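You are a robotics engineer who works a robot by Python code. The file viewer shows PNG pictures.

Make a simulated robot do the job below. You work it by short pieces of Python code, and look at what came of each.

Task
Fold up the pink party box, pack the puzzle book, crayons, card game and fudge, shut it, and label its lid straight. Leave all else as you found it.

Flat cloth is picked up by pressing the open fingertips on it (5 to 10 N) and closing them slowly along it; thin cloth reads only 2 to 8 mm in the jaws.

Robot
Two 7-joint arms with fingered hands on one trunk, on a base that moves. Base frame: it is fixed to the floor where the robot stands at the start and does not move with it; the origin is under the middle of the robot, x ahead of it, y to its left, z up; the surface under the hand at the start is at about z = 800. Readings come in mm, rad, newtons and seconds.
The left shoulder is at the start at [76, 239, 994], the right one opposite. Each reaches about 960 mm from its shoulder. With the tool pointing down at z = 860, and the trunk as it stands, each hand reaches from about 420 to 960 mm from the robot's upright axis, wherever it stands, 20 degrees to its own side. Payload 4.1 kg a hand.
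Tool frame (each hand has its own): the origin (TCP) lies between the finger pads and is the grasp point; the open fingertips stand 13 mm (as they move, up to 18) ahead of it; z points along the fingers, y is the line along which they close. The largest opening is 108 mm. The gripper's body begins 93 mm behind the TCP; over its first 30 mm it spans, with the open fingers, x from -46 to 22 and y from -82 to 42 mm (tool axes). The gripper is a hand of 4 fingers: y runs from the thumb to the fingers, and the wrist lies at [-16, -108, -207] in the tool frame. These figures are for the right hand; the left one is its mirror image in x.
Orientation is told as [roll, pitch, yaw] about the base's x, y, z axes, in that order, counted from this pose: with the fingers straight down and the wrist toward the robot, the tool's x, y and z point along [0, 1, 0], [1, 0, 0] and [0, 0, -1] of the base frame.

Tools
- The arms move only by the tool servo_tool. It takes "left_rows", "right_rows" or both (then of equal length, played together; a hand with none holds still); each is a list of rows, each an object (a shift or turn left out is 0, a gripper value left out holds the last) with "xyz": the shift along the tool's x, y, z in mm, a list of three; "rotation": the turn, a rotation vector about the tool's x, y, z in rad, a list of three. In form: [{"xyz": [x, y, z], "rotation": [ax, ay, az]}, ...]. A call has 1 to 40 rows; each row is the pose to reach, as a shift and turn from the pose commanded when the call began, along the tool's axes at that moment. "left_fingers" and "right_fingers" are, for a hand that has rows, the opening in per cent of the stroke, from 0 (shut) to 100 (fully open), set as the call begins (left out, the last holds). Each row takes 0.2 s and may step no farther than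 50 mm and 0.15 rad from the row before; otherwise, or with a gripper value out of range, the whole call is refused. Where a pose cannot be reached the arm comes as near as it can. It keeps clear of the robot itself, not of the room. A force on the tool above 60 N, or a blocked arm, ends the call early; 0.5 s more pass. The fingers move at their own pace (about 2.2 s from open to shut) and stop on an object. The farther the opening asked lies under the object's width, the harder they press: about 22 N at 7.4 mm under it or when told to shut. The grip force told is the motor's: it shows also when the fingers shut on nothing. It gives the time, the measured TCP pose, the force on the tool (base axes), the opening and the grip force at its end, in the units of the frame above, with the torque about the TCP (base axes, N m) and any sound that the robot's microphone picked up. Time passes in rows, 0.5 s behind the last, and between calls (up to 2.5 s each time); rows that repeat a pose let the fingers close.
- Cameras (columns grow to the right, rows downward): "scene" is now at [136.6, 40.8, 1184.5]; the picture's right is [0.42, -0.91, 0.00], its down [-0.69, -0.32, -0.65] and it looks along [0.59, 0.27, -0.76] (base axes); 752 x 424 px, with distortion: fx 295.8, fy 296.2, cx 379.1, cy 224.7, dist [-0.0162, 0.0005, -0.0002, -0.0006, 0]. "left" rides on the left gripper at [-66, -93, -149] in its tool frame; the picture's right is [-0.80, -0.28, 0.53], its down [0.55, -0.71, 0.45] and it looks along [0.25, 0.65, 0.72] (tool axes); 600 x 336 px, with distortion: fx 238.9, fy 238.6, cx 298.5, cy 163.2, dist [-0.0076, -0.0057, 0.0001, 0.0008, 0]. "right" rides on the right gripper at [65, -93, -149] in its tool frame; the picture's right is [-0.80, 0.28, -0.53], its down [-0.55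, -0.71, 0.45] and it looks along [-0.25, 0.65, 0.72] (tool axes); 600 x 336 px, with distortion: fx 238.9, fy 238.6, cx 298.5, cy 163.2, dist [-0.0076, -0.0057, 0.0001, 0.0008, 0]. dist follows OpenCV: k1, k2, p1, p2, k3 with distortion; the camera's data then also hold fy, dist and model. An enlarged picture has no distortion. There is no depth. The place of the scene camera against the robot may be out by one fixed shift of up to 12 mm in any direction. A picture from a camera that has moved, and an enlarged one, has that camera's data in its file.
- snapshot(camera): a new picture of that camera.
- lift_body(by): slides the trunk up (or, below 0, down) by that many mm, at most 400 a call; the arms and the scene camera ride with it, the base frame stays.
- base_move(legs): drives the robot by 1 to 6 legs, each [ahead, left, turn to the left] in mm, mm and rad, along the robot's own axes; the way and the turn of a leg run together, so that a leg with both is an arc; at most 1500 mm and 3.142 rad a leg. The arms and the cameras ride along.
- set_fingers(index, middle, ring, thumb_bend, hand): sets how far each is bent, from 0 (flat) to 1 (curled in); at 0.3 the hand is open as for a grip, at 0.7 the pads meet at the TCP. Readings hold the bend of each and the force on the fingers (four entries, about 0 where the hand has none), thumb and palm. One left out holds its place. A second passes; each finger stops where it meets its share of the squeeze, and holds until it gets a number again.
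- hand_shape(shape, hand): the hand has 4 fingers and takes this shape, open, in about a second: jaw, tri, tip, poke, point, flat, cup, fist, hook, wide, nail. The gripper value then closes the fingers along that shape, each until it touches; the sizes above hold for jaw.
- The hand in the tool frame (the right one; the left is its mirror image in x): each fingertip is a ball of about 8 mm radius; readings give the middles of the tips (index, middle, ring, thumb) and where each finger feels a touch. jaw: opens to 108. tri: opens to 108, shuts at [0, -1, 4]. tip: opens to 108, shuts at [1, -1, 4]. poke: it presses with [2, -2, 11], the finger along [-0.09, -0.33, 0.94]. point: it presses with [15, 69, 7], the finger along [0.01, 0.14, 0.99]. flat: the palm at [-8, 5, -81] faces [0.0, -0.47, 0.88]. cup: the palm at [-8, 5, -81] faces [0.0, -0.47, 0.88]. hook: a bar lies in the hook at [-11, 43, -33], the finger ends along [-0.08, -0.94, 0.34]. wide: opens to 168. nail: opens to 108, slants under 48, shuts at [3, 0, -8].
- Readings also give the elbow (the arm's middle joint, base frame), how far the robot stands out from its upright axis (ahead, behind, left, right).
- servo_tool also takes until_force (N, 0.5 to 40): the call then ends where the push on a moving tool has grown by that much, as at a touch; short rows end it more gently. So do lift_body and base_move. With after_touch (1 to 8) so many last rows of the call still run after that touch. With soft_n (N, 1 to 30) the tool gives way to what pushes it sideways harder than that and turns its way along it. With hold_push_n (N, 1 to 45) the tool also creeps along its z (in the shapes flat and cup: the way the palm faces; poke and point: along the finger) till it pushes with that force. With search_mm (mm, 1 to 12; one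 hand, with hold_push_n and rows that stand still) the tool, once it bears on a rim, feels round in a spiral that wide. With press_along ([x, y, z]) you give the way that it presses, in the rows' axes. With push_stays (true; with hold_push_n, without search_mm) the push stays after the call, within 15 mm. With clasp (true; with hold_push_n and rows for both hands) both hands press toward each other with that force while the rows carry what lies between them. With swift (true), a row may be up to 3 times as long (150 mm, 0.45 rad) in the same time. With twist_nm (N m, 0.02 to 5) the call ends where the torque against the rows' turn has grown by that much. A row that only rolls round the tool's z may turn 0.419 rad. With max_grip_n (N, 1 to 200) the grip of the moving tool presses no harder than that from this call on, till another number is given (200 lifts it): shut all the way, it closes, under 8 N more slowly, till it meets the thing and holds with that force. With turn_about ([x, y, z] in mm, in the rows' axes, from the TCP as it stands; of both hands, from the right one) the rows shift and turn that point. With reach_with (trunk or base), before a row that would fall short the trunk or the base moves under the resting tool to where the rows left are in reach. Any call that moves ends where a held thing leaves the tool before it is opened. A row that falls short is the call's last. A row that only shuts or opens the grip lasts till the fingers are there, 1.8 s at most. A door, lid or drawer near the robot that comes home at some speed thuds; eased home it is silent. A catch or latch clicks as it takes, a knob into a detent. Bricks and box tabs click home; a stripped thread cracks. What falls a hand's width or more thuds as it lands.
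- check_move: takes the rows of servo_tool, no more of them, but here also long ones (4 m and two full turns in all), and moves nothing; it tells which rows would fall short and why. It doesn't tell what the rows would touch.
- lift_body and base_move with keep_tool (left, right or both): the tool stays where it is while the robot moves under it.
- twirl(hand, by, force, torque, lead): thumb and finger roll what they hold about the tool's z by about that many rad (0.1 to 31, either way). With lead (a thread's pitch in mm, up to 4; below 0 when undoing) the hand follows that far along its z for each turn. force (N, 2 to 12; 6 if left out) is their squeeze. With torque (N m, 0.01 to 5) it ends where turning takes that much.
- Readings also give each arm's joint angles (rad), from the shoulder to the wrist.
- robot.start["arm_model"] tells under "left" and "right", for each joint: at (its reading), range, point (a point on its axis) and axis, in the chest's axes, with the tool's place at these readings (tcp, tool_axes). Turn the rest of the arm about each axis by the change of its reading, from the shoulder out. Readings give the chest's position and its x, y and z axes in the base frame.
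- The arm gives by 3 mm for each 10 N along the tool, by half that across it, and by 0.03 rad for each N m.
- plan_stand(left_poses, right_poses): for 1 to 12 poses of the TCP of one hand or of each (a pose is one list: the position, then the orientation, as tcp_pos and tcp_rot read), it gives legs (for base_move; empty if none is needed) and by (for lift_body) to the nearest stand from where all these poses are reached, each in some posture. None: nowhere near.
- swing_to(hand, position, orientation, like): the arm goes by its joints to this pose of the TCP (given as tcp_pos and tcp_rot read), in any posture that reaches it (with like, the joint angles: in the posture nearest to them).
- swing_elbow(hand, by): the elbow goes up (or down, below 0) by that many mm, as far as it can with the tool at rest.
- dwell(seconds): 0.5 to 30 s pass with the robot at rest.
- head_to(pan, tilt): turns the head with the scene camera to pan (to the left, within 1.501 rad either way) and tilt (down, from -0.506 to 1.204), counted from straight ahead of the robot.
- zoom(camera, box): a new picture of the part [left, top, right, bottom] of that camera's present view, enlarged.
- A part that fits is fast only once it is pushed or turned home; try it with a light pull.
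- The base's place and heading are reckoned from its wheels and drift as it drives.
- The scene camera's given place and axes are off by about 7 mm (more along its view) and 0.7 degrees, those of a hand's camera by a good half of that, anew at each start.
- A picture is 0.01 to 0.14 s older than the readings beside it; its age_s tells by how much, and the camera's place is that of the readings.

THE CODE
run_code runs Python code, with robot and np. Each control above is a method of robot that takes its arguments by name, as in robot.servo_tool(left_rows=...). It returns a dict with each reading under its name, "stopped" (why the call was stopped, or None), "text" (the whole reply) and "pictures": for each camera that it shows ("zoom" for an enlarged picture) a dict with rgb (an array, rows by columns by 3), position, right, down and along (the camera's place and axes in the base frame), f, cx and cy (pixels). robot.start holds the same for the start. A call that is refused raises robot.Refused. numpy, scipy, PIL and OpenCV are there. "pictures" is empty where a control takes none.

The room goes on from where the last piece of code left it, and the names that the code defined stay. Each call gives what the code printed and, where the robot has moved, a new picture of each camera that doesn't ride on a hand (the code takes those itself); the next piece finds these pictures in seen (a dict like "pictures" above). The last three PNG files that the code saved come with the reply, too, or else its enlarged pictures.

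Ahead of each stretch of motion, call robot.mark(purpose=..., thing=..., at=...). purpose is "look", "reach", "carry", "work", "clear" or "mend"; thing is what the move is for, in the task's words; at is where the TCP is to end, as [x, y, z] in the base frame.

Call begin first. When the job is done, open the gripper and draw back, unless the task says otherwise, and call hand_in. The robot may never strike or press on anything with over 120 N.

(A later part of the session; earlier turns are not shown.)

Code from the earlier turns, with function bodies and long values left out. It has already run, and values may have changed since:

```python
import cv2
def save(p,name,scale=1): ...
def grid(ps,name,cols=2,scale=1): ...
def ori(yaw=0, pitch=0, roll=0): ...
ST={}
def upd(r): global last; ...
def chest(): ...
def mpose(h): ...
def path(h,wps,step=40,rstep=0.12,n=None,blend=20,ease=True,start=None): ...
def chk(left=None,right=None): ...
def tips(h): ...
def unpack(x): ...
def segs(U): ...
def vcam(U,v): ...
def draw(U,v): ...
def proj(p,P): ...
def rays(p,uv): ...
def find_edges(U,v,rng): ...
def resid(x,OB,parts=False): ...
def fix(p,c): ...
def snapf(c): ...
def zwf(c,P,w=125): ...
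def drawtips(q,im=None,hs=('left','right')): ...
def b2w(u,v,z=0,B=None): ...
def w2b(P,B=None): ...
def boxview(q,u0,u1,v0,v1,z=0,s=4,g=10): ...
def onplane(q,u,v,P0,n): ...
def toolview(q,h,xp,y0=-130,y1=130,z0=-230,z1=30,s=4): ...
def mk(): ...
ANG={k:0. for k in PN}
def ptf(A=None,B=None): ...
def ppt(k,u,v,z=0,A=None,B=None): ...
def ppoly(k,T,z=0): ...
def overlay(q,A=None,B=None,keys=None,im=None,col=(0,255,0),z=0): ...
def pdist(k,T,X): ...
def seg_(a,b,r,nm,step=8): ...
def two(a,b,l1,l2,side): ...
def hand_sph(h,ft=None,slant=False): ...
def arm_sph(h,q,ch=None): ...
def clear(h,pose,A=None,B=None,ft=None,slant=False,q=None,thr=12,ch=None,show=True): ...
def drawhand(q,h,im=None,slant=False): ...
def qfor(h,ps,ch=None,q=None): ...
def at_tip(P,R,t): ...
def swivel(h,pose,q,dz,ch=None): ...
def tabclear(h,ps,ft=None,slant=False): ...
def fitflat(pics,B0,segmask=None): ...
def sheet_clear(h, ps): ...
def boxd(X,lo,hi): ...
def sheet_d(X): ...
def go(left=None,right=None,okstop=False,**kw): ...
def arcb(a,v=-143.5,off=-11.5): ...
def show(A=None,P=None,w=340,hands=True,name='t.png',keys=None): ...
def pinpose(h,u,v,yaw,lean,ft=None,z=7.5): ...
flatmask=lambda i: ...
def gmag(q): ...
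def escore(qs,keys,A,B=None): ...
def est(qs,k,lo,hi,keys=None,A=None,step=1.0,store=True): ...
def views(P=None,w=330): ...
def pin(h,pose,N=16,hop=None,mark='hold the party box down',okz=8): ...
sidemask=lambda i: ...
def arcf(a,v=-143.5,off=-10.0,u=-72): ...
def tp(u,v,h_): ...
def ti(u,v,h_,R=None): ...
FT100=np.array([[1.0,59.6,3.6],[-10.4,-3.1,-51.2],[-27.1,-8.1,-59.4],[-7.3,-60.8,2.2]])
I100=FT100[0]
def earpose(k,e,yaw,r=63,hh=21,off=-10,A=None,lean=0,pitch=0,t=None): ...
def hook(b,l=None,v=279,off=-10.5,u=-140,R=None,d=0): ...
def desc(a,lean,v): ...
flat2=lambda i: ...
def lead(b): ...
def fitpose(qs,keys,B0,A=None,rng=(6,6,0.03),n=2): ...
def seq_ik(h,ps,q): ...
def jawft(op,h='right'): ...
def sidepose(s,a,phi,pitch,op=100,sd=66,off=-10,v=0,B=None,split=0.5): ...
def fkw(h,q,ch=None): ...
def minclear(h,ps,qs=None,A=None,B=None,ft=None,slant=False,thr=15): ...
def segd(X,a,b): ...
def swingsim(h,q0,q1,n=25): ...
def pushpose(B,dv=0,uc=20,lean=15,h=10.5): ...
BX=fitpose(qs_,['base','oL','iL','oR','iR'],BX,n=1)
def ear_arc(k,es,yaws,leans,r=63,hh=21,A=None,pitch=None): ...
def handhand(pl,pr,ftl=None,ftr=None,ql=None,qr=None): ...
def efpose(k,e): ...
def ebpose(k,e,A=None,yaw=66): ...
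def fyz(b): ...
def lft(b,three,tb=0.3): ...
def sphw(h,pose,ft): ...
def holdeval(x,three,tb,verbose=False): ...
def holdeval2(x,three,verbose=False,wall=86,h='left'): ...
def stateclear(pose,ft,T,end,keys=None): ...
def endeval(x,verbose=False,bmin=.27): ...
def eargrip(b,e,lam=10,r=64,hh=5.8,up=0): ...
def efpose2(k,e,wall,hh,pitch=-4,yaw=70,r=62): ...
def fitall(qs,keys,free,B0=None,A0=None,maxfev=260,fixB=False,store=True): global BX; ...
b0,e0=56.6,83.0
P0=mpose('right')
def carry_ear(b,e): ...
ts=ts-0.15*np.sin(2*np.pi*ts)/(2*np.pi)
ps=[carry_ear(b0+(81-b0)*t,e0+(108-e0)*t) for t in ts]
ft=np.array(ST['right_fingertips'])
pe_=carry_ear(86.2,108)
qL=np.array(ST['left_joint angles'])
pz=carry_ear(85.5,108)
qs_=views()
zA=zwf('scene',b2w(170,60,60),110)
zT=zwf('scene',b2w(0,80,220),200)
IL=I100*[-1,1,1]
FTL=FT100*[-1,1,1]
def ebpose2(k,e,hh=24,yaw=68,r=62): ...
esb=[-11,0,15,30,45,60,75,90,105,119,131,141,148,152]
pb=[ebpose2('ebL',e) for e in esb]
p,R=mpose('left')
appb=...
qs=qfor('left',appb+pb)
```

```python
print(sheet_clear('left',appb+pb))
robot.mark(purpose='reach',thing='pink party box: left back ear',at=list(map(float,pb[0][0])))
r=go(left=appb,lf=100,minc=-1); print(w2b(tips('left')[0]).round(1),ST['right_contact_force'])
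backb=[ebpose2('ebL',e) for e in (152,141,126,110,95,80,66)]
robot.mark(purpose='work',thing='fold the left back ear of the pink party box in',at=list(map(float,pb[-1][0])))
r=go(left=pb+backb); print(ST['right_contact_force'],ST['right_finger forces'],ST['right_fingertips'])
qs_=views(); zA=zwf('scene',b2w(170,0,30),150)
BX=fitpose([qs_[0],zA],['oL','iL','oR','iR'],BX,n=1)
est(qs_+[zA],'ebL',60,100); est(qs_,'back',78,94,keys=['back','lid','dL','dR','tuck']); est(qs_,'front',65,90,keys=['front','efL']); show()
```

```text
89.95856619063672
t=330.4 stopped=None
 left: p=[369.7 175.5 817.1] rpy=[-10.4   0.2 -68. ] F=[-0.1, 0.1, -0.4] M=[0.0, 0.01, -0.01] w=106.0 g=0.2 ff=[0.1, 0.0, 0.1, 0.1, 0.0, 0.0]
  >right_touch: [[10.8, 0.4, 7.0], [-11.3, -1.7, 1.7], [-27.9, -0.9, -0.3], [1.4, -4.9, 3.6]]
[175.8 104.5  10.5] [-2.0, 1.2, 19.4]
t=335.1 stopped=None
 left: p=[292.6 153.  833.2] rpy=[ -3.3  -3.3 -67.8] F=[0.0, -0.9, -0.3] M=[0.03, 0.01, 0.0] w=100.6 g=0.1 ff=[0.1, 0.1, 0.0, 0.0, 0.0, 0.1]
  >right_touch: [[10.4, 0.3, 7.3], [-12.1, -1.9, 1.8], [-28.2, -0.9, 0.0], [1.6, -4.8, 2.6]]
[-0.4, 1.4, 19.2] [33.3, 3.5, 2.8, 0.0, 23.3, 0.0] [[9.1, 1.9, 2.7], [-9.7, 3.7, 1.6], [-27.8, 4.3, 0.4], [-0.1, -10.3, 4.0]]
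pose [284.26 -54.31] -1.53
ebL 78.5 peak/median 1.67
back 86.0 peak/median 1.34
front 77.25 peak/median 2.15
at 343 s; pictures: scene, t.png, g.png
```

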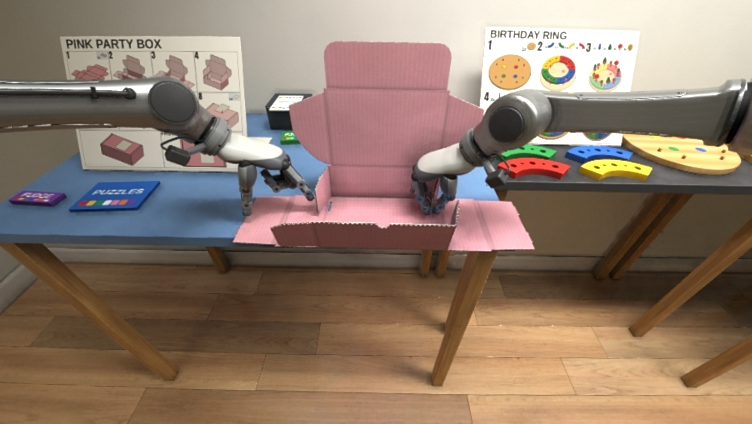

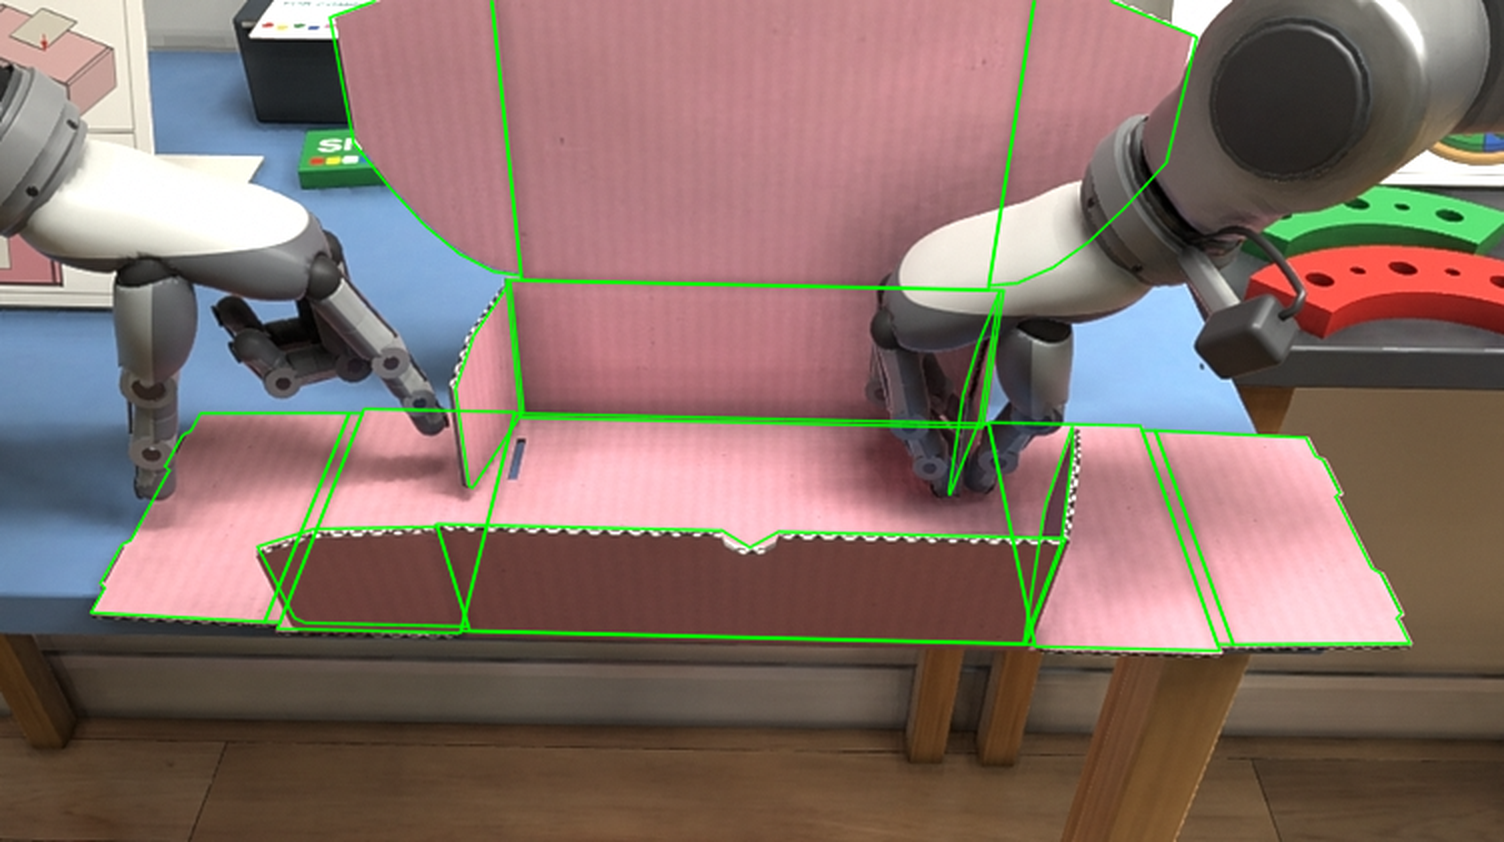

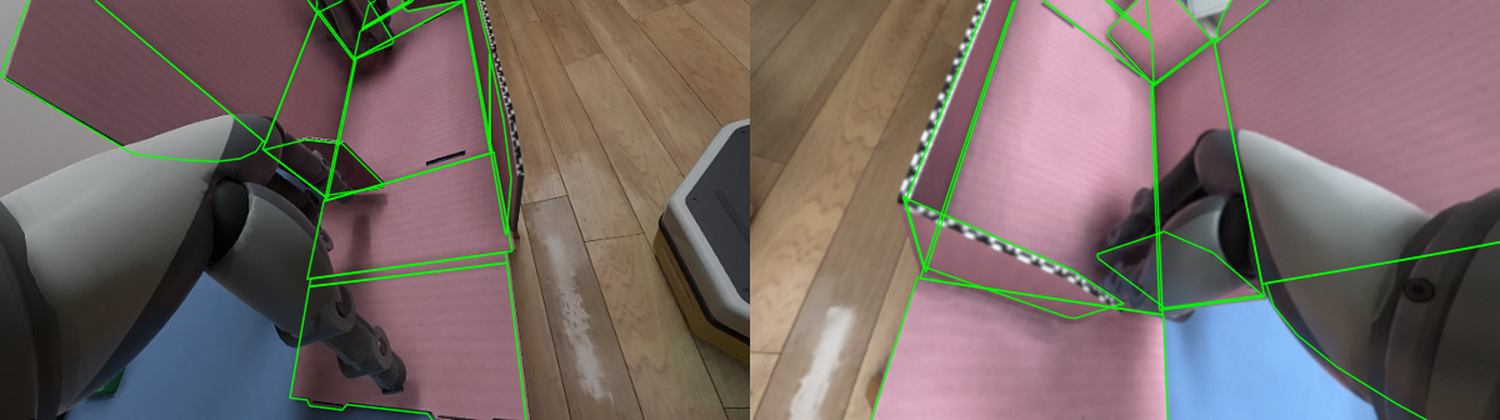

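```python
esf=[-12,0,15,30,45,60,75,90,105,119,131,141,149,154]
pf=[efpose2('efL',e,79,21) for e in esf]
backf=[efpose2('efL',e,w,hh) for e,w,hh in ((154,80,21),(142,84,22),(126,87,23),(110,89,24),(95,90,24),(80,90,24),(62,90,25))]
appf=path('left',[at_tip(b2w(190,-5,28),ori(-69,-2,3),IL),at_tip(b2w(212,-60,25),ori(-70,0,10),IL),at_tip(b2w(210,-108,22),pf[0][1],IL),pf[0]],step=30,blend=10)
qs=qfor('left',appf+pf+backf); print(len(appf),min(k[3] for k in qs),max(k[1] for k in qs),qs[len(appf)][0])
o=minclear('left',appf,[k[0] for k in qs],ft=FTL,thr=14); print(tabclear('left',appf+pf+backf))
for e,p in list(zip(esf,pf))[::3]: print(e,w2b(p[0]+p[1]@IL).round(),end=' '); clear('left',p,A={'efL':max(e,0),'front':78},ft=FTL,thr=8)
assert o[0][0]>2
robot.mark(purpose='reach',thing='pink party box: left front ear',at=list(map(float,pf[0][0])))
r=go(left=appf,quiet=True)
robot.mark(purpose='work',thing='fold the left front ear of the pink party box in',at=list(map(float,pf[-1][0])))
r=go(left=pf[1:]+backf); print(ST['right_contact_force'],ST['right_finger forces'],ST['right_fingertips'])
qs_=views(); zA=zwf('scene',b2w(170,0,30),150)
BX=fitpose([qs_[0],zA],['oL','iL','oR','iR'],BX,n=1)
est(qs_,'front',65,90,keys=['front','efR']); est(qs_+[zA],'efL',60,100); est(qs_+[zA],'ebL',60,100); est(qs_,'back',78,94,keys=['back','lid','dL','dR','tuck']); show()
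```

```text
8 0.0 0.06203696037315396 [ 2.3   1.48 -2.54  2.48  1.36 -0.27  0.07]
   left [(11.5, 'efL', 'index', 4), (12.2, 'efL', 'index_tip', 4)]
10.428517023509585
-12 [ 176. -103.   15.]     []
30 [176. -59.  23.]     [(-0.1, 'efL', 'index_tip'), (0.6, 'efL', 'index')]
75 [143. -24.  30.]     [(0.1, 'efL', 'index_tip'), (0.5, 'efL', 'index')]
119 [ 96. -23.  30.]     [(0.4, 'efL', 'index_tip'), (2.1, 'efL', 'index')]
149 [ 69. -41.  27.]     [(0.5, 'efL', 'index_tip'), (2.2, 'efL', 'index')]
Traceback (most recent call last):
  File "code108", line 11, in <module>
    r=go(left=appf,quiet=True)
  File "code37", line 5, in go
    r=_go2(left=left,right=right,**kw)
  File "code32", line 18, in go
    if e>0.02: raise RuntimeError(f'{h}: reach error {e:.3f} q={o[-1][0]}')
               ^^^^^^^^^^^^^^^^^^^^^^^^^^^^^^^^^^^^^^^^^^^^^^^^^^^^^^^^^^^^
RuntimeError: left: reach error 0.062 q=[ 2.3   1.48 -2.54  2.48  1.36 -0.27  0.07]
at 343 s; pictures: none, as the robot has not moved
```

```python
def efposeL(e,wall,hh,y0=-78,l0=4):
    return earpose('efL',e,np.interp(e,[0,90],[y0,-70]),r=62,hh=hh,lean=np.interp(e,[0,60,120],[l0,4,-3]),pitch=np.interp(e,[20,80],[0,-4]),A={'front':wall})
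for y0,l0 in((-70,5),(-80,5),(-80,8),(-85,5)):
    pf=[efposeL(e,79,21,y0,l0) for e in [-16]+esf[1:]]
    appf=path('left',[at_tip(b2w(190,-5,28),ori(-72,-2,0),IL),at_tip(b2w(213,-60,25),ori(y0,0,3),IL),at_tip(b2w(211,-112,22),pf[0][1],IL),pf[0]],step=30,blend=10)
    qs=qfor('left',appf+pf); print(y0,l0,len(appf),round(min(k[3] for k in qs),2),round(max(k[1] for k in qs),3),qs[len(appf)][0],qs[len(appf)][2].round())
    minclear('left',appf,ft=FTL,thr=14); clear('left',pf[1],ft=FTL,thr=3); clear('left',pf[3],A={'efL':30},ft=FTL,thr=3)
```

```text
-70 5 8 0.02 0.001 [ 1.64  1.61 -1.67  2.46  1.66 -0.61 -0.1 ] [ -98.  526. 1123.]
   left [(12.9, 'efL', 'index', 4), (13.4, 'efL', 'index_tip', 4)]
    [(-1.3, 'efL', 'index'), (-0.6, 'efL', 'index_tip')]
    [(-1.1, 'efL', 'index'), (-0.4, 'efL', 'index_tip')]
-80 5 8 0.13 0.002 [ 1.61  1.57 -1.59  2.36  1.94 -0.68 -0.47] [ -83.  521. 1120.]
   left [(10.5, 'efL', 'middle', 7), (12.9, 'efL', 'index', 4), (12.9, 'efL', 'index_tip', 4)]
    [(-1.3, 'efL', 'index'), (-0.6, 'efL', 'index_tip')]
    [(-0.9, 'efL', 'index'), (-0.3, 'efL', 'index_tip')]
-80 8 8 0.08 0.001 [ 1.61  1.59 -1.6   2.4   1.84 -0.65 -0.42] [ -90.  524. 1120.]
   left [(11.9, 'efL', 'middle', 7), (12.8, 'efL', 'index', 4), (12.9, 'efL', 'index_tip', 4)]
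    [(-0.4, 'efL', 'index'), (-0.4, 'efL', 'index_tip')]
    [(-0.6, 'efL', 'index'), (-0.3, 'efL', 'index_tip')]
-85 5 8 0.18 0.001 [ 1.59  1.55 -1.55  2.3   2.05 -0.73 -0.62] [ -74.  518. 1117.]
   left [(8.5, 'efL', 'middle', 7), (13.0, 'efL', 'index_tip', 4), (13.4, 'efL', 'index', 4)]
    [(-1.4, 'efL', 'index'), (-0.7, 'efL', 'index_tip')]
    [(-0.8, 'efL', 'index'), (-0.3, 'efL', 'index_tip')]
at 343 s; pictures: none, as the robot has not moved
```

```python
y0,l0=-82,6
pf=[efposeL(e,79,21,y0,l0) for e in [-15]+esf[1:]]
appf=path('left',[at_tip(b2w(190,-5,28),ori(-72,-2,0),IL),at_tip(b2w(213,-60,25),ori(y0,0,3),IL),at_tip(b2w(211,-111,22),pf[0][1],IL),pf[0]],step=28,blend=10)
backf=[efposeL(e,w,hh,-70,4) for e,w,hh in ((154,80,21),(142,84,22),(126,87,23),(110,89,24),(95,90,24),(80,90,24),(60,90,25))]
print(tabclear('left',appf+pf+backf))
robot.mark(purpose='reach',thing='pink party box: left front ear',at=list(map(float,pf[0][0])))
r=go(left=appf,quiet=True)
robot.mark(purpose='work',thing='fold the left front ear of the pink party box in',at=list(map(float,pf[-1][0])))
r=go(left=pf[1:]+backf); print(ST['right_contact_force'],ST['right_finger forces'],ST['right_fingertips'],ST['left_joint angles'])
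qs_=views(); zA=zwf('scene',b2w(170,0,30),150)
BX=fitpose([qs_[0],zA],['oL','iL','oR','iR'],BX,n=1)
est(qs_,'front',65,90,keys=['front','efR']); est(qs_+[zA],'efL',60,100); est(qs_+[zA],'ebL',60,100); est(qs_,'back',78,94,keys=['back','lid','dL','dR','tuck']); show()
```

```text
10.199910557242106
t=350.3 stopped=None
 left: p=[238.6 158.8 827.5] rpy=[  4.  -3. -70.] F=[0.3, 0.3, -0.9] M=[-0.03, 0.03, -0.01] w=101.4 g=0.0 ff=[0.1, 0.1, 0.0, 0.1, 0.0, 0.0]
  >right_touch: [[11.1, 0.0, 7.8], [-10.6, -2.1, 2.0], [-27.0, -1.0, 0.3], [1.0, -4.9, 2.7]]
[0.0, 1.4, 20.7] [36.1, 3.2, 2.1, 0.0, 23.2, 0.0] [[9.1, 1.9, 2.7], [-9.7, 3.7, 1.6], [-26.9, 4.7, 0.3], [1.0, -10.2, 3.1]] [1.635, 1.45, -1.618, 2.231, 1.82, -0.604, -0.229]
pose [284.1  -54.39] -1.44
front 78.25 peak/median 2.11
efL 74.5 peak/median 1.95
ebL 78.25 peak/median 1.53
back 85.0 peak/median 1.41
at 358 s; pictures: scene, t.png, g.png
```

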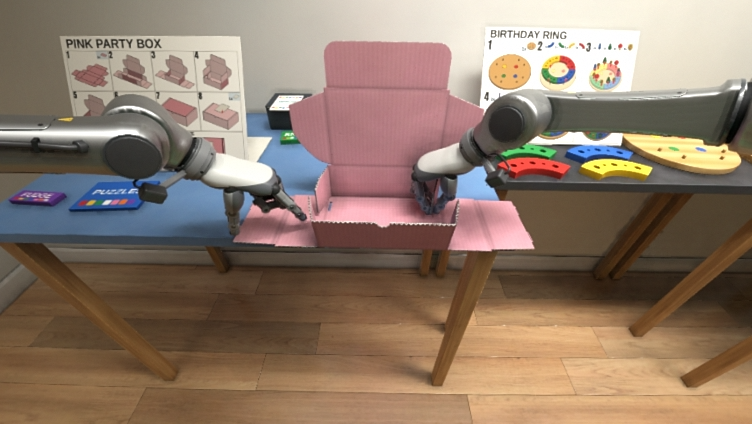

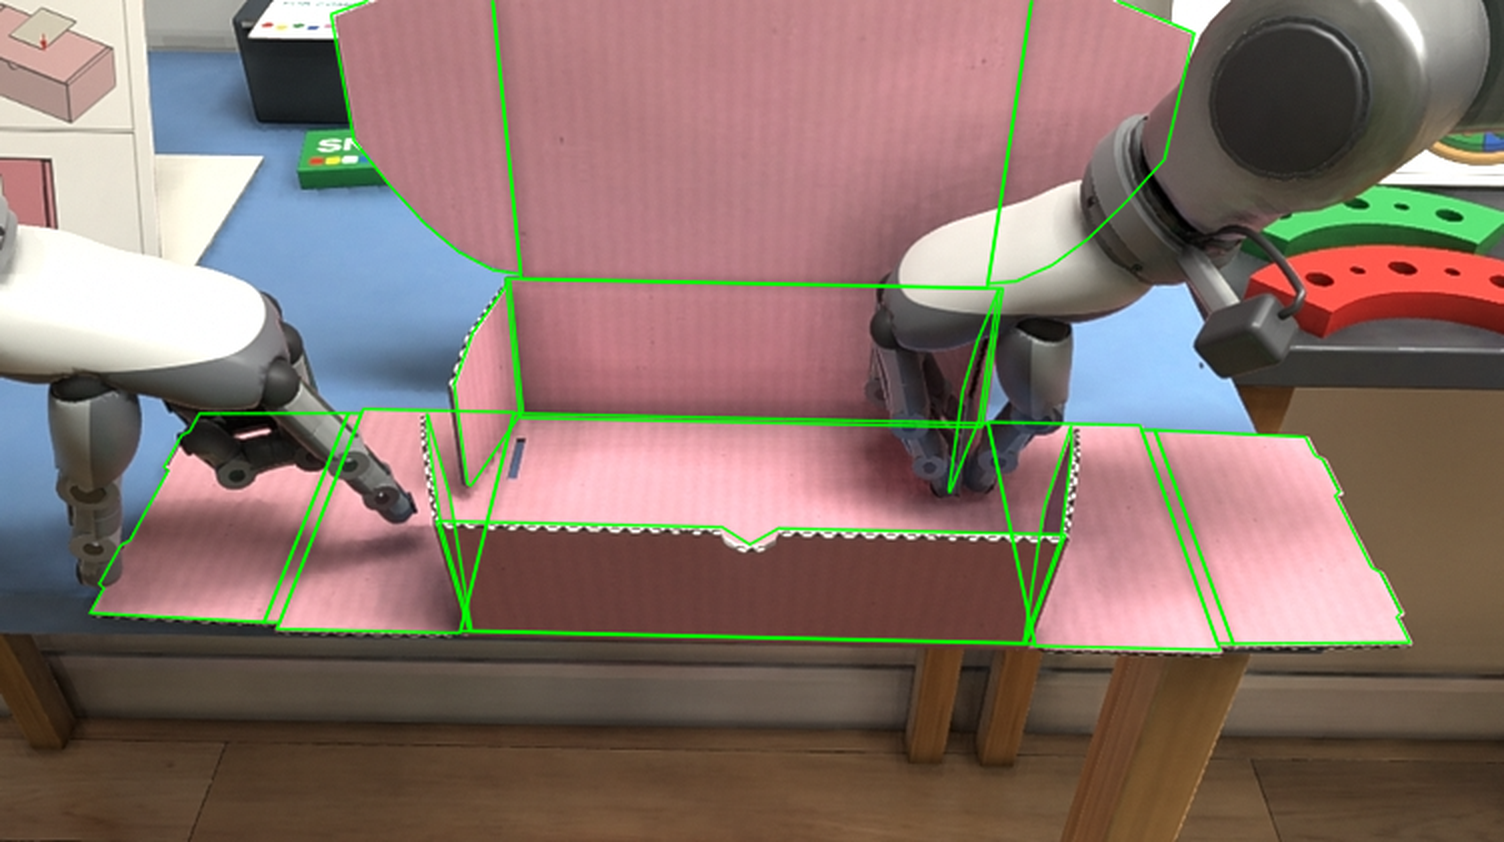

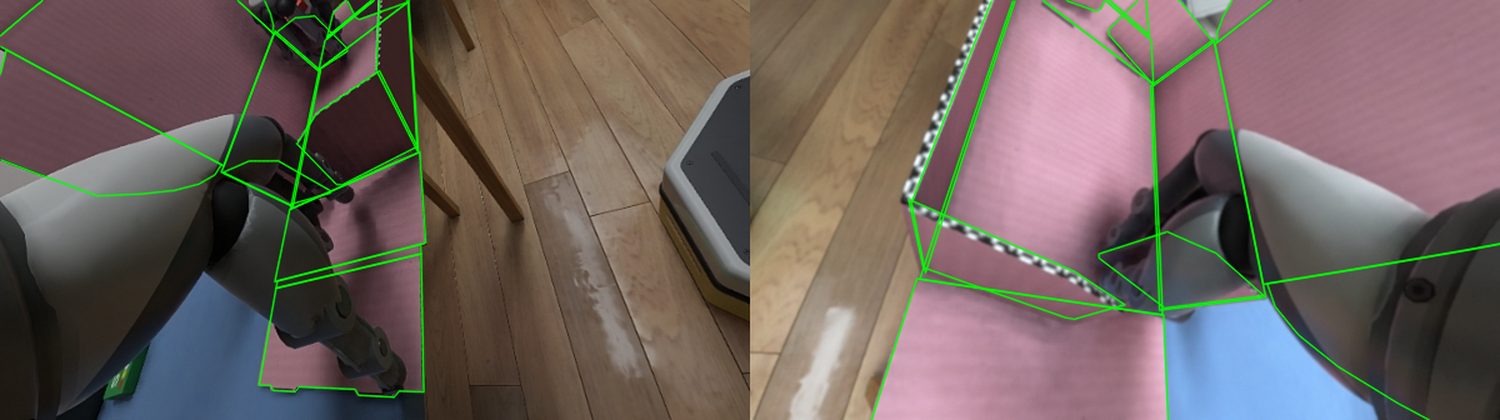

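```python
ANG['front']=77.3; ANG['back']=85.6
def sp(a,phi,yaw,pitch,op,sd=58,off=-10,v=0,fi=1,S='L',split=0.5,roll=0,tipv=None):
    s=1 if S=='L' else -1; h='left' if s>0 else 'right'
    P=ppt('i'+S,s*(204.3+sd),v,off,A={'o'+S:a,'br'+S:phi*split,'i'+S:phi*(1-split)})
    return at_tip(P,ori(yaw,pitch,roll),jawft(op,h)[fi] if tipv is None else tipv)
YB=-90+np.degrees(BX[2])
AL=[0,4,9,16,24,33,43,53,63,72,80,86,90]
def liftL(a,op=None):
    op=np.interp(a,[9,40],[100,66]) if op is None else op
    return sp(a,0,np.interp(a,[0,30,60,86],[-52,-54,-75,YB]),np.interp(a,[0,10,35,60,90],[-74,-73,-60,-50,-45]),op,sd=np.interp(a,[0,40,90],[56,58,60]),v=np.interp(a,[0,8,25,45,86],[-66.5,-66.5,-57,-42,14]),fi=2,off=np.interp(a,[0,60,90],[-10,-10.5,-12]))
pl=[liftL(a) for a in AL]
pre=(pl[0][0]+[-22,6,-4],pl[0][1])
p,R=mpose('left')
app=path('left',[(p+[-22,45,8],ori(-70,-10,2)),(np.array([172,262,815.]),ori(-62,-35,0)),(pre[0]+[-18,12,8],ori(-54,-68,0)),pre],step=35,rstep=.13,blend=20)
qs=qfor('left',app+pl); print(len(app),round(min(k[3] for k in qs),2),round(max(k[1] for k in qs),3))
for i in (0,4,8,len(app)-1,len(app)+5,-1): print(qs[i][0],qs[i][2].round())
minclear('left',app,[k[0] for k in qs],ft=jawft(100,'left'),thr=20)
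for a,p_,k in zip(AL,pl,qs[len(app):]):
    print(a,p_[0].round(),end=' '); o=clear('left',p_,A={'oL':a,'efL':90,'ebL':90},ft=jawft(np.interp(a,[9,40],[100,66]),'left'),q=k[0],thr=10,show=False); print(o[:5],round(tabclear('left',[p_],jawft(100,'left')),1))
```

```text
13 0.0 0.001
[ 1.59  1.53 -1.58  2.22  1.97 -0.59 -0.4 ] [ -67.  514. 1115.]
[ 1.22  1.78 -1.36  2.15  2.83 -0.49 -1.31] [-164.  550. 1098.]
[-0.2   1.29  0.04  2.1   2.83 -0.56 -1.58] [-262.  557.  879.]
[-0.2   0.82  0.05  1.96  2.83 -0.74 -1.83] [-288.  469.  727.]
[-0.01  1.23 -0.03  2.14  2.83 -0.42 -1.51] [-217.  549.  857.]
[ 0.89  1.13 -0.53  1.71  2.61 -1.05 -1.08] [ -3. 488. 934.]
   left [(12.3, 'iL', 'ring_tip', 12), (14.7, 'iL', 'thumb_tip', 0)]
0 [192. 204. 732.] [(0.1, 'iL', 'ring_tip'), (1.1, 'iL', 'ring'), (2.3, 'table', 'ring_tip'), (2.6, 'iL', 'middle_tip')] 2.3
4 [191. 205. 742.] [(0.2, 'iL', 'ring_tip'), (1.8, 'iL', 'middle_tip'), (1.8, 'iL', 'ring'), (2.3, 'table', 'ring_tip')] 2.3
9 [192. 205. 755.] [(0.3, 'iL', 'ring_tip'), (0.6, 'iL', 'middle_tip'), (2.5, 'iL', 'ring'), (8.5, 'table', 'ring_tip')] 8.5
16 [194. 205. 777.] [(-2.1, 'iL', 'middle_tip'), (-1.7, 'iL', 'ring'), (-1.0, 'iL', 'ring_tip'), (6.3, 'iL', 'middle'), (7.2, 'iL', 'index_tip')] 26.5
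24 [197. 201. 802.] [(-4.7, 'iL', 'ring'), (-4.0, 'iL', 'ring_tip'), (-3.8, 'iL', 'middle_tip'), (1.0, 'iL', 'middle'), (2.5, 'iL', 'index_tip')] 44.5
33 [203. 195. 829.] [(-5.6, 'iL', 'ring'), (-5.1, 'iL', 'middle_tip'), (-4.9, 'iL', 'ring_tip'), (-4.3, 'iL', 'middle'), (-3.0, 'iL', 'index_tip')] 33.0
43 [211. 187. 855.] [(-7.1, 'iL', 'index_tip'), (-5.7, 'iL', 'middle_tip'), (-4.9, 'iL', 'ring'), (-4.2, 'iL', 'ring_tip'), (-3.8, 'iL', 'middle')] 23.9
53 [223. 176. 875.] [(-9.3, 'iL', 'index'), (-9.2, 'iL', 'index_tip'), (-5.5, 'iL', 'middle_tip'), (-2.8, 'iL', 'ring'), (-2.1, 'iL', 'ring_tip')] 21.2
63 [238. 162. 891.] [(-10.0, 'iL', 'index'), (-9.3, 'iL', 'index_tip'), (-4.6, 'iL', 'middle_tip'), (-0.4, 'iL', 'ring'), (0.3, 'iL', 'ring_tip')] 34.4
72 [252. 146. 902.] [(-5.5, 'iL', 'index_tip'), (-4.8, 'iL', 'index'), (-3.3, 'iL', 'middle_tip'), (1.3, 'iL', 'ring_tip'), (2.4, 'iL', 'ring')] 46.5
80 [265. 131. 909.] [(-2.6, 'iL', 'index_tip'), (-1.9, 'iL', 'middle_tip'), (0.2, 'iL', 'index'), (1.7, 'iL', 'ring_tip'), (4.8, 'iL', 'ring')] 54.6
86 [274. 119. 913.] [(-0.7, 'iL', 'middle_tip'), (-0.2, 'iL', 'index_tip'), (2.0, 'iL', 'ring_tip'), (4.1, 'iL', 'index'), (6.5, 'iL', 'ring')] 59.1
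90 [274. 109. 915.] [(-0.6, 'iL', 'middle_tip'), (-0.2, 'iL', 'index_tip'), (2.2, 'iL', 'ring_tip'), (5.0, 'iL', 'index'), (7.6, 'iL', 'ring')] 61.3
at 358 s; pictures: none, as the robot has not moved
```

```python
def liftL(a,op=None):
    op=np.interp(a,[9,40],[100,66]) if op is None else op
    return sp(a,0,np.interp(a,[0,14,40,62],[-52,-53,-74,YB]),np.interp(a,[0,10,35,60,90],[-72,-71,-62,-52,-45]),op,sd=np.interp(a,[0,40,90],[56,58,60]),v=np.interp(a,[0,8,20,58,90],[-66.5,-66.5,-61,-56,-5]),fi=2,off=np.interp(a,[0,60,90],[-10,-10.5,-12]))
AL=[0,4,9,16,24,32,40,48,56,64,72,79,85,90]
pl=[liftL(a) for a in AL]; pre=(pl[0][0]+[-20,6,-4],pl[0][1])
app=path('left',[(p+[-22,45,8],ori(-70,-10,2)),(np.array([172,262,815.]),ori(-62,-35,0)),(pre[0]+[-18,12,8],ori(-54,-66,0)),pre],step=35,rstep=.11,blend=20)
qs=qfor('left',app+pl)
for a,p_,k in zip(AL,pl,qs[len(app):]):
    print(a,p_[0].round(),end=' '); o=clear('left',p_,A={'oL':a,'efL':90,'ebL':90},ft=jawft(np.interp(a,[9,40],[100,66]),'left'),q=k[0],thr=6,show=False); print(o[:5],round(tabclear('left',[p_],jawft(100,'left')),1),round(k[1],3))
chk(left=app+pl)
```

```text
0 [190. 205. 733.] [(-0.1, 'iL', 'ring_tip'), (0.5, 'iL', 'ring'), (2.3, 'table', 'ring_tip'), (2.8, 'iL', 'middle_tip')] 2.3 0.0
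4 [190. 206. 743.] [(0.2, 'iL', 'ring_tip'), (1.2, 'iL', 'ring'), (2.0, 'iL', 'middle_tip'), (2.3, 'table', 'ring_tip')] 2.3 0.0
9 [190. 207. 755.] [(0.3, 'iL', 'ring_tip'), (0.8, 'iL', 'middle_tip'), (2.0, 'iL', 'ring')] 8.5 0.0
16 [193. 206. 777.] [(-1.9, 'iL', 'ring'), (-1.6, 'iL', 'middle_tip'), (-1.2, 'iL', 'ring_tip')] 26.6 0.0
24 [195. 206. 801.] [(-4.2, 'iL', 'ring'), (-3.5, 'iL', 'ring_tip'), (-2.8, 'iL', 'middle_tip'), (4.0, 'iL', 'middle')] 44.0 0.0
32 [197. 202. 825.] [(-4.5, 'iL', 'ring'), (-3.8, 'iL', 'ring_tip'), (-3.2, 'iL', 'middle_tip'), (2.7, 'iL', 'middle')] 33.4 0.0
40 [199. 196. 847.] [(-4.5, 'iL', 'ring'), (-3.8, 'iL', 'ring_tip'), (-3.0, 'iL', 'middle_tip'), (1.9, 'iL', 'middle')] 29.0 0.0
48 [201. 189. 864.] [(-2.9, 'iL', 'ring'), (-2.5, 'iL', 'middle_tip'), (-2.2, 'iL', 'ring_tip'), (2.8, 'iL', 'middle')] 26.0 0.0
56 [204. 180. 879.] [(-1.6, 'iL', 'middle_tip'), (-1.3, 'iL', 'ring'), (-0.6, 'iL', 'ring_tip'), (4.5, 'iL', 'middle')] 30.0 0.0
64 [215. 168. 892.] [(-0.8, 'iL', 'middle_tip'), (0.5, 'iL', 'ring'), (0.9, 'iL', 'ring_tip'), (5.3, 'iL', 'index_tip'), (5.6, 'iL', 'index')] 35.4 0.0
72 [228. 151. 902.] [(-0.8, 'iL', 'middle_tip'), (-0.2, 'iL', 'index_tip'), (1.0, 'iL', 'index'), (1.3, 'iL', 'ring_tip'), (2.7, 'iL', 'ring')] 45.0 0.0
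79 [238. 135. 908.] [(-0.7, 'iL', 'middle_tip'), (-0.2, 'iL', 'index_tip'), (1.6, 'iL', 'ring_tip'), (2.6, 'iL', 'index'), (4.7, 'iL', 'ring')] 52.9 0.0
85 [248. 122. 912.] [(-0.7, 'iL', 'middle_tip'), (-0.2, 'iL', 'index_tip'), (2.0, 'iL', 'ring_tip'), (3.9, 'iL', 'index')] 58.1 0.0
90 [255. 110. 915.] [(-0.6, 'iL', 'middle_tip'), (-0.2, 'iL', 'index_tip'), (2.2, 'iL', 'ring_tip'), (5.0, 'iL', 'index')] 61.3 0.0
every row is in reach
left fingertips at the last pose, as now bent (base frame): [[254.0, 65.0, 956.0], [265.0, 149.0, 949.0], [283.0, 157.0, 953.0], [263.0, 152.0, 871.0]]
at 361 s; pictures: scene
```

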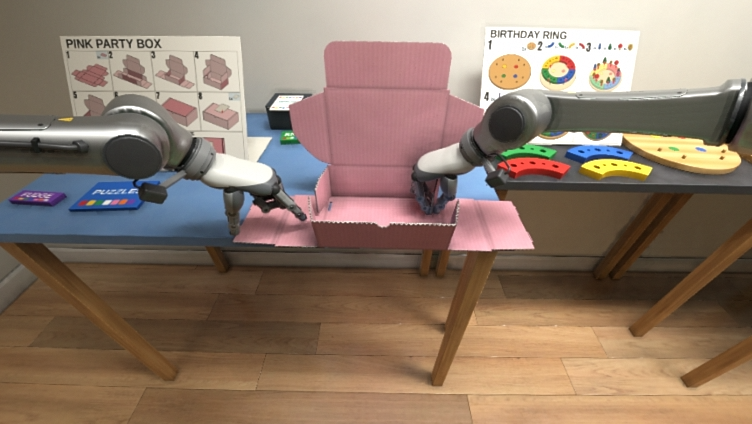

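```python
clear('left',mpose('left'),ft=jawft(100,'left'),thr=20)
robot.mark(purpose='reach',thing='pink party box: under the left side flap',at=list(map(float,pl[0][0])))
upd(robot.hand_shape(shape='jaw',hand='left'))
p,R=mpose('left')
app=path('left',[(p+[-22,45,10],ori(-70,-10,2)),(np.array([172,262,815.]),ori(-62,-35,0)),(pre[0]+[-18,12,8],ori(-54,-66,0)),pre],step=35,rstep=.11,blend=20)
r=go(left=app,lf=100); print(ST['left_fingertips'],ST['left_joint angles'],ST['left_elbow'],chest()[0],ST['right_contact_force'],ST['right_tcp_pos'])
print(tips('left').round(1))
Pq=ppt('iL',260,-72,0); zs=zwf('scene',Pq,60); zl=zwf('left',Pq,70)
def tabedge(q,im):
    for z in(800.3,772):
        uv=proj(q,np.array([[231.5+0.0155*y,y,z] for y in np.linspace(120,330,30)]))
        uv=uv[np.abs(uv).max(1)<3000]
        cv2.polylines(im,[(uv*16).astype(np.int32)],False,(255,255,0),1,cv2.LINE_AA,4)
    return im
save(tabedge(zs,drawtips(zs,overlay(zs,z=1.5),['left'])),'t.png',1.7); grid([tabedge(zl,drawtips(zl,overlay(zl,z=-1.5),['left'])),snapf('left')['rgb']],'g.png',scale=1.25)
```

```text
[(10.8, 'iL', 'thumb_tip'), (11.6, 'efL', 'index_tip'), (12.7, 'efL', 'middle_tip'), (14.3, 'oL', 'index_tip'), (15.1, 'efL', 'index'), (15.6, 'oL', 'middle_tip'), (16.1, 'table', 'thumb_tip'), (16.7, 'efL', 'middle'), (17.3, 'table', 'index_tip')]
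t=366.9 stopped=None
 left: p=[172.  210.8 728. ] rpy=[  1.7 -72.  -53.6] F=[-0.2, 0.1, -0.1] M=[-0.04, -0.01, -0.01] w=104.6 g=0.1 ff=[0.0, 0.1, 0.1, 0.0, 0.0, 0.1]
  >right_touch: [[11.2, -0.6, 6.3], [-11.4, -2.3, 2.0], [-26.7, -0.8, 0.1], [0.8, -5.4, 2.9]]
[[-9.7, 60.0, 3.4], [10.9, 60.3, 4.6], [26.6, 62.6, -0.3], [6.9, -60.6, 2.0]] [-0.185, 0.394, 0.346, 2.079, 2.175, -0.977, -1.286] [-295.2, 348.1, 637.6] [-318.   -47.9  987.1] [0.2, 0.7, 18.5] [306.8, -152.4, 816.2]
[[177.4 187.3 783.9]
 [194.4 199.1 784. ]
 [204.3 211.8 787.9]
 [167.5 228.7 669.8]]
at 367 s; pictures: scene, t.png, g.png
```

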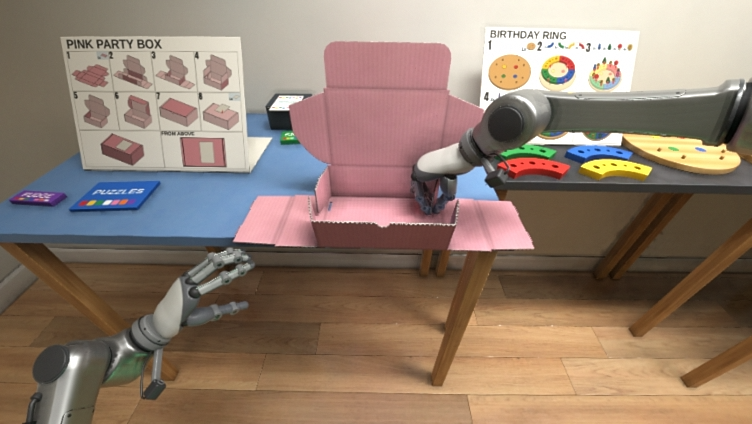

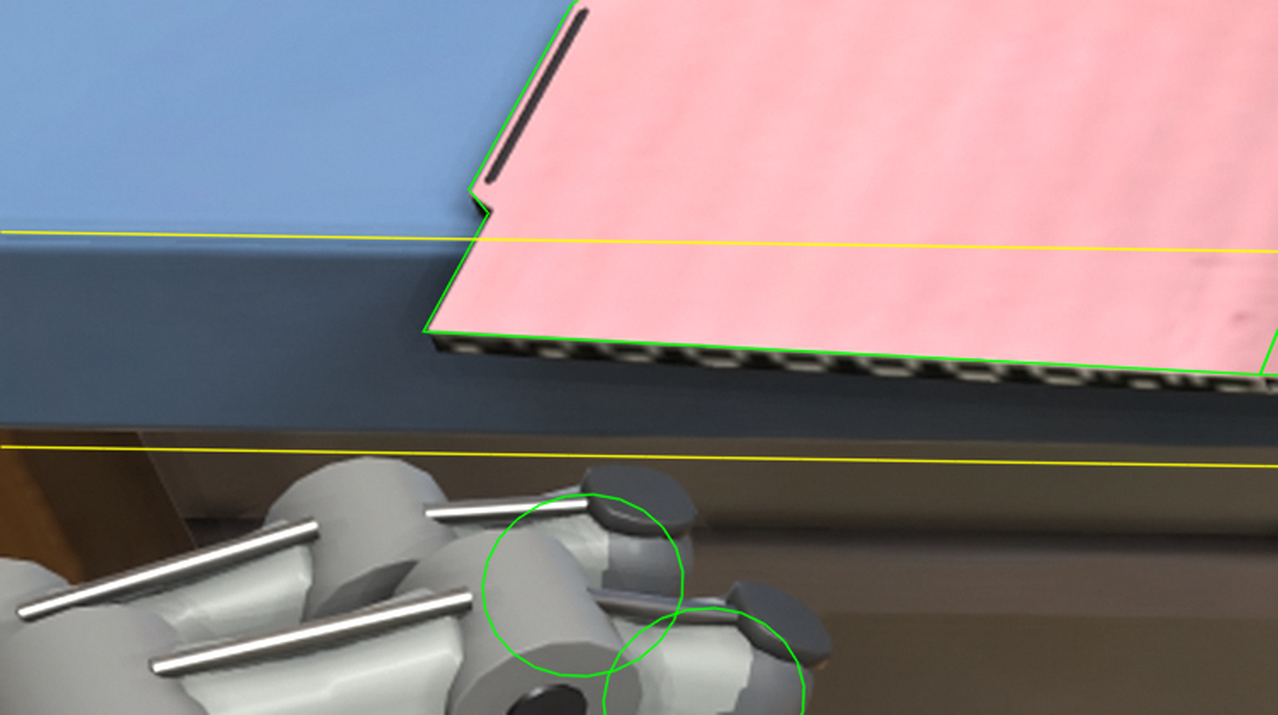

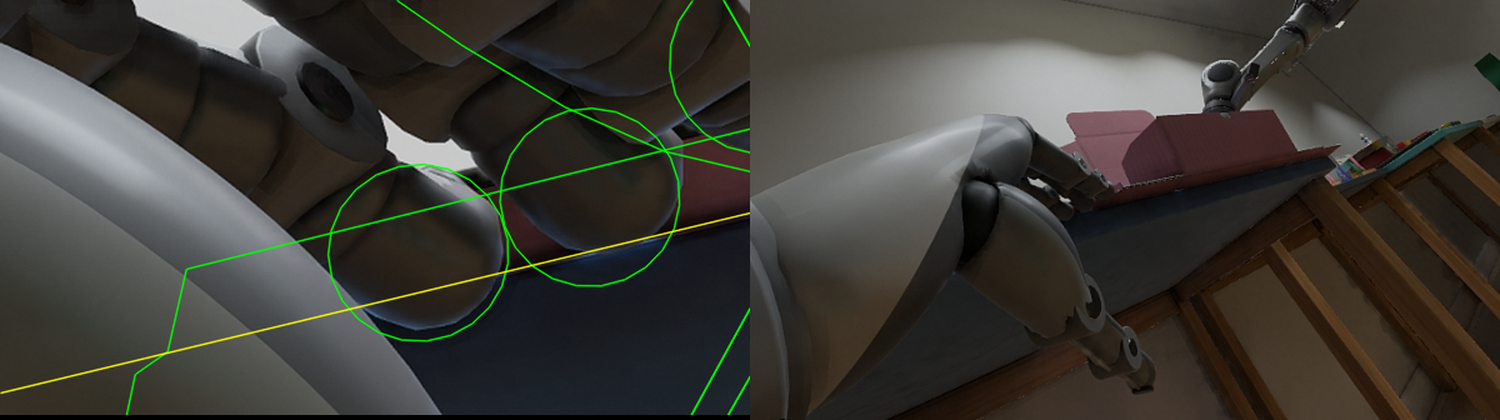

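```python
dR_=jawft(100,'left')[2]-np.array(ST['left_fingertips'][2])
def adj(p): return (p[0]+p[1]@dR_+[-0.4,0,0],p[1])
p,R=mpose('left'); p0=adj(pl[0]); p0=(p0[0]+[0,0,-4],p0[1]); print((p0[0]+p0[1]@ST['left_fingertips'][2]).round(1))
rows=[((p+p0[0])/2,p0[1]),(p0[0]+[-2,0,0],p0[1]),p0,adj(liftL(1,100)),adj(liftL(5,100)),adj(liftL(10,100)),adj(liftL(16,100)),adj(liftL(22,100))]
robot.mark(purpose='work',thing='raise the left side wall of the pink party box',at=list(map(float,pl[-1][0])))
r=go(left=rows,minc=0); print(ST['right_contact_force'],tips('left')[2])
qs_=views(); est(qs_,'oL',0,40,keys=['oL','iL']); show(P=b2w(100,0,40),w=240)
```

```text
[223.8 207.5 788. ]
t=369.0 stopped=None
 left: p=[191.5 211.7 789.5] rpy=[ -0.1 -67.  -59.2] F=[-0.6, -0.5, -1.2] M=[0.0, -0.01, -0.02] w=104.7 g=0.0 ff=[0.1, 1.3, 0.1, 0.0, 0.0, 0.0]
  >left_touch: [-, [10.5, 67.9, 5.8], -, -]
  >right_touch: [[11.1, -0.9, 7.0], [-11.0, -2.2, 1.1], [-27.0, -1.3, 0.7], [1.1, -5.5, 2.5]]
[0.2, 0.2, 19.5] [228.38 205.31 845.96]
oL 22.5 peak/median 2.11
at 369 s; pictures: scene, t.png, g.png
```

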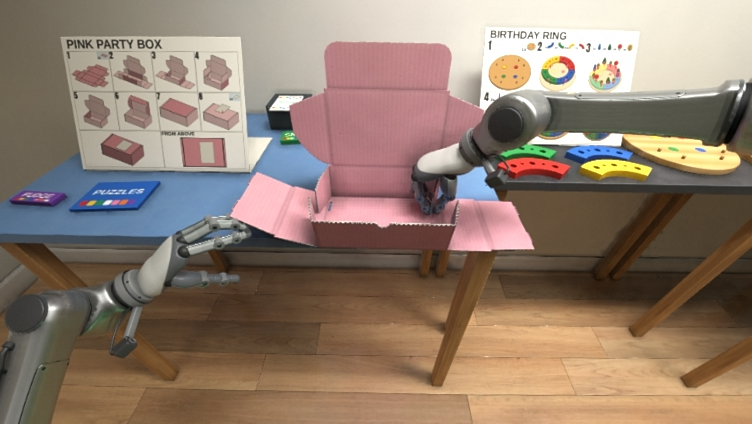

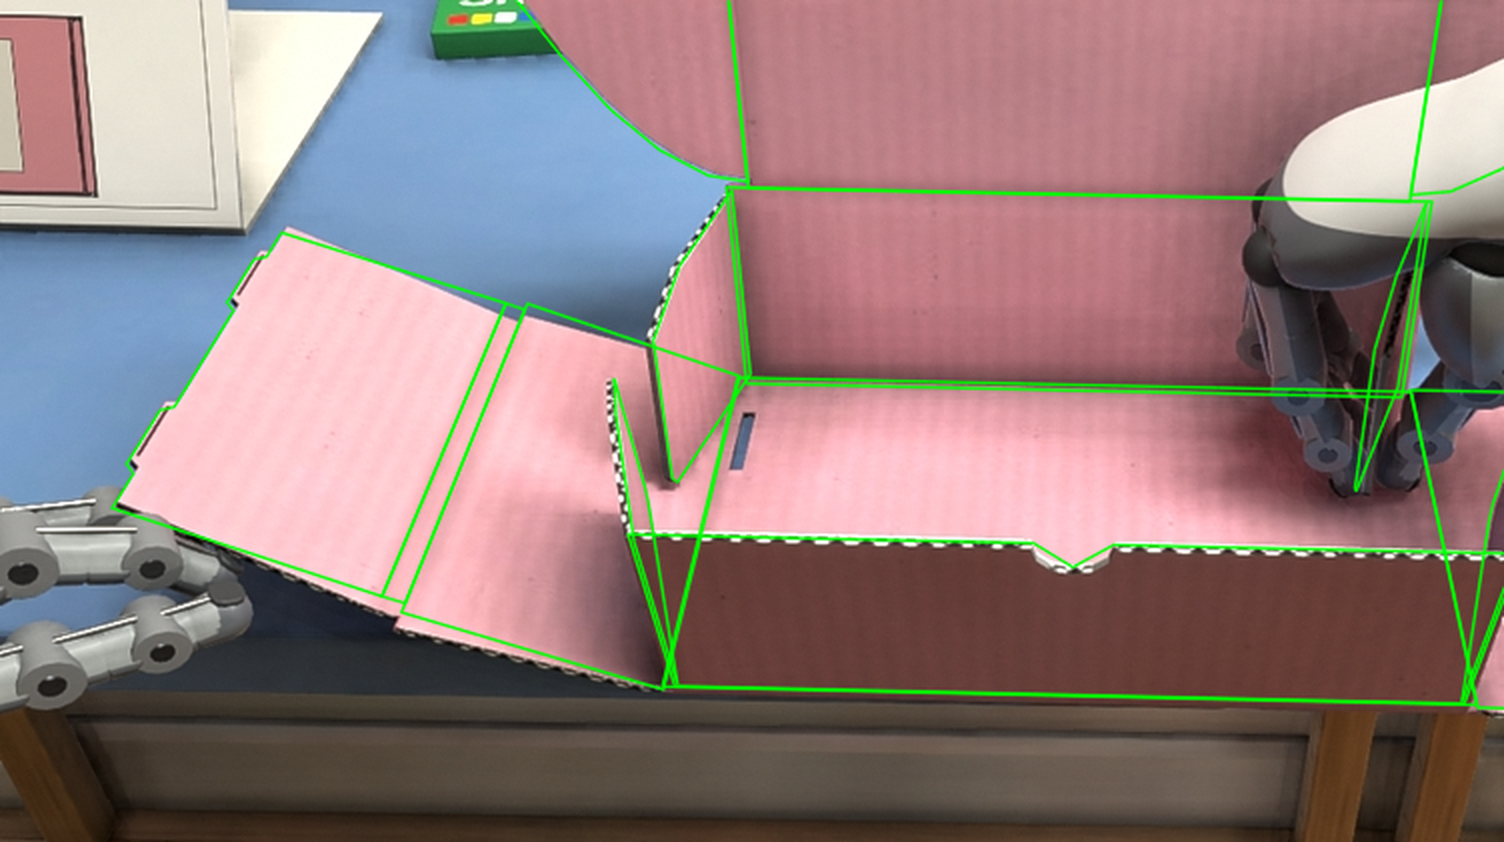

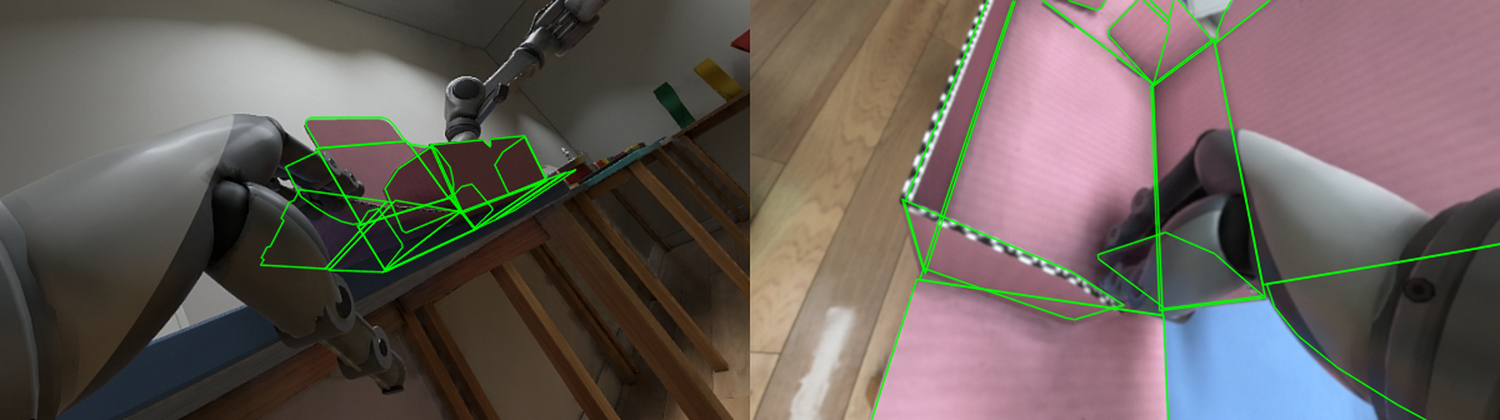

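```python
rows=[liftL(a) for a in (27,33,40,47,54,61,68,74,80,85,89,91)]
print(min(tabclear('left',[p_],jawft(100,'left')) for p_ in rows))
r=go(left=rows,lf=66,minc=0); print(ST['right_contact_force'],ST['left_fingertips'],ST['left_joint angles'],ST['left_elbow'])
qs_=views(); zA=zwf('scene',b2w(110,0,80),170)
fitall([zA,qs_[1],qs_[2]],['oL','brL','iL','efL','ebL','front'],['oL','brL','front','efL','ebL'],A0={'oL':87,'brL':10,'front':76,'efL':88,'ebL':88},fixB=True)
show(P=b2w(80,0,70),w=240)
```

```text
26.002788672256777
t=371.9 stopped=None
 left: p=[256.1 106.4 915.1] rpy=[  0.  -44.7 -92. ] F=[-3.4, 2.7, -2.4] M=[-0.06, -0.1, -0.08] w=71.8 g=0.1 ff=[0.0, 4.7, 0.1, 0.1, 0.1, 0.0]
  >left_touch: [-, [13.9, 43.3, 10.2], -, -]
  >right_touch: [[12.8, 2.2, 8.1], [-8.3, -4.0, 1.9], -, [0.3, -5.0, 2.5]]
[5.5, -0.1, 19.8] [[-7.6, 42.8, 4.7], [10.4, 41.8, 4.1], [28.4, 44.1, 0.3], [4.7, -42.9, 3.9]] [0.679, 0.817, -0.061, 1.843, 2.187, -1.288, -0.721] [0.8, 439.1, 821.2]
B [284.1  -54.39] -1.44 {'oL': 87.9, 'brL': 10.6, 'front': 80.7, 'efL': 86.8, 'ebL': 87.4} gain 1.101
at 372 s; pictures: scene, t.png, g.png
```

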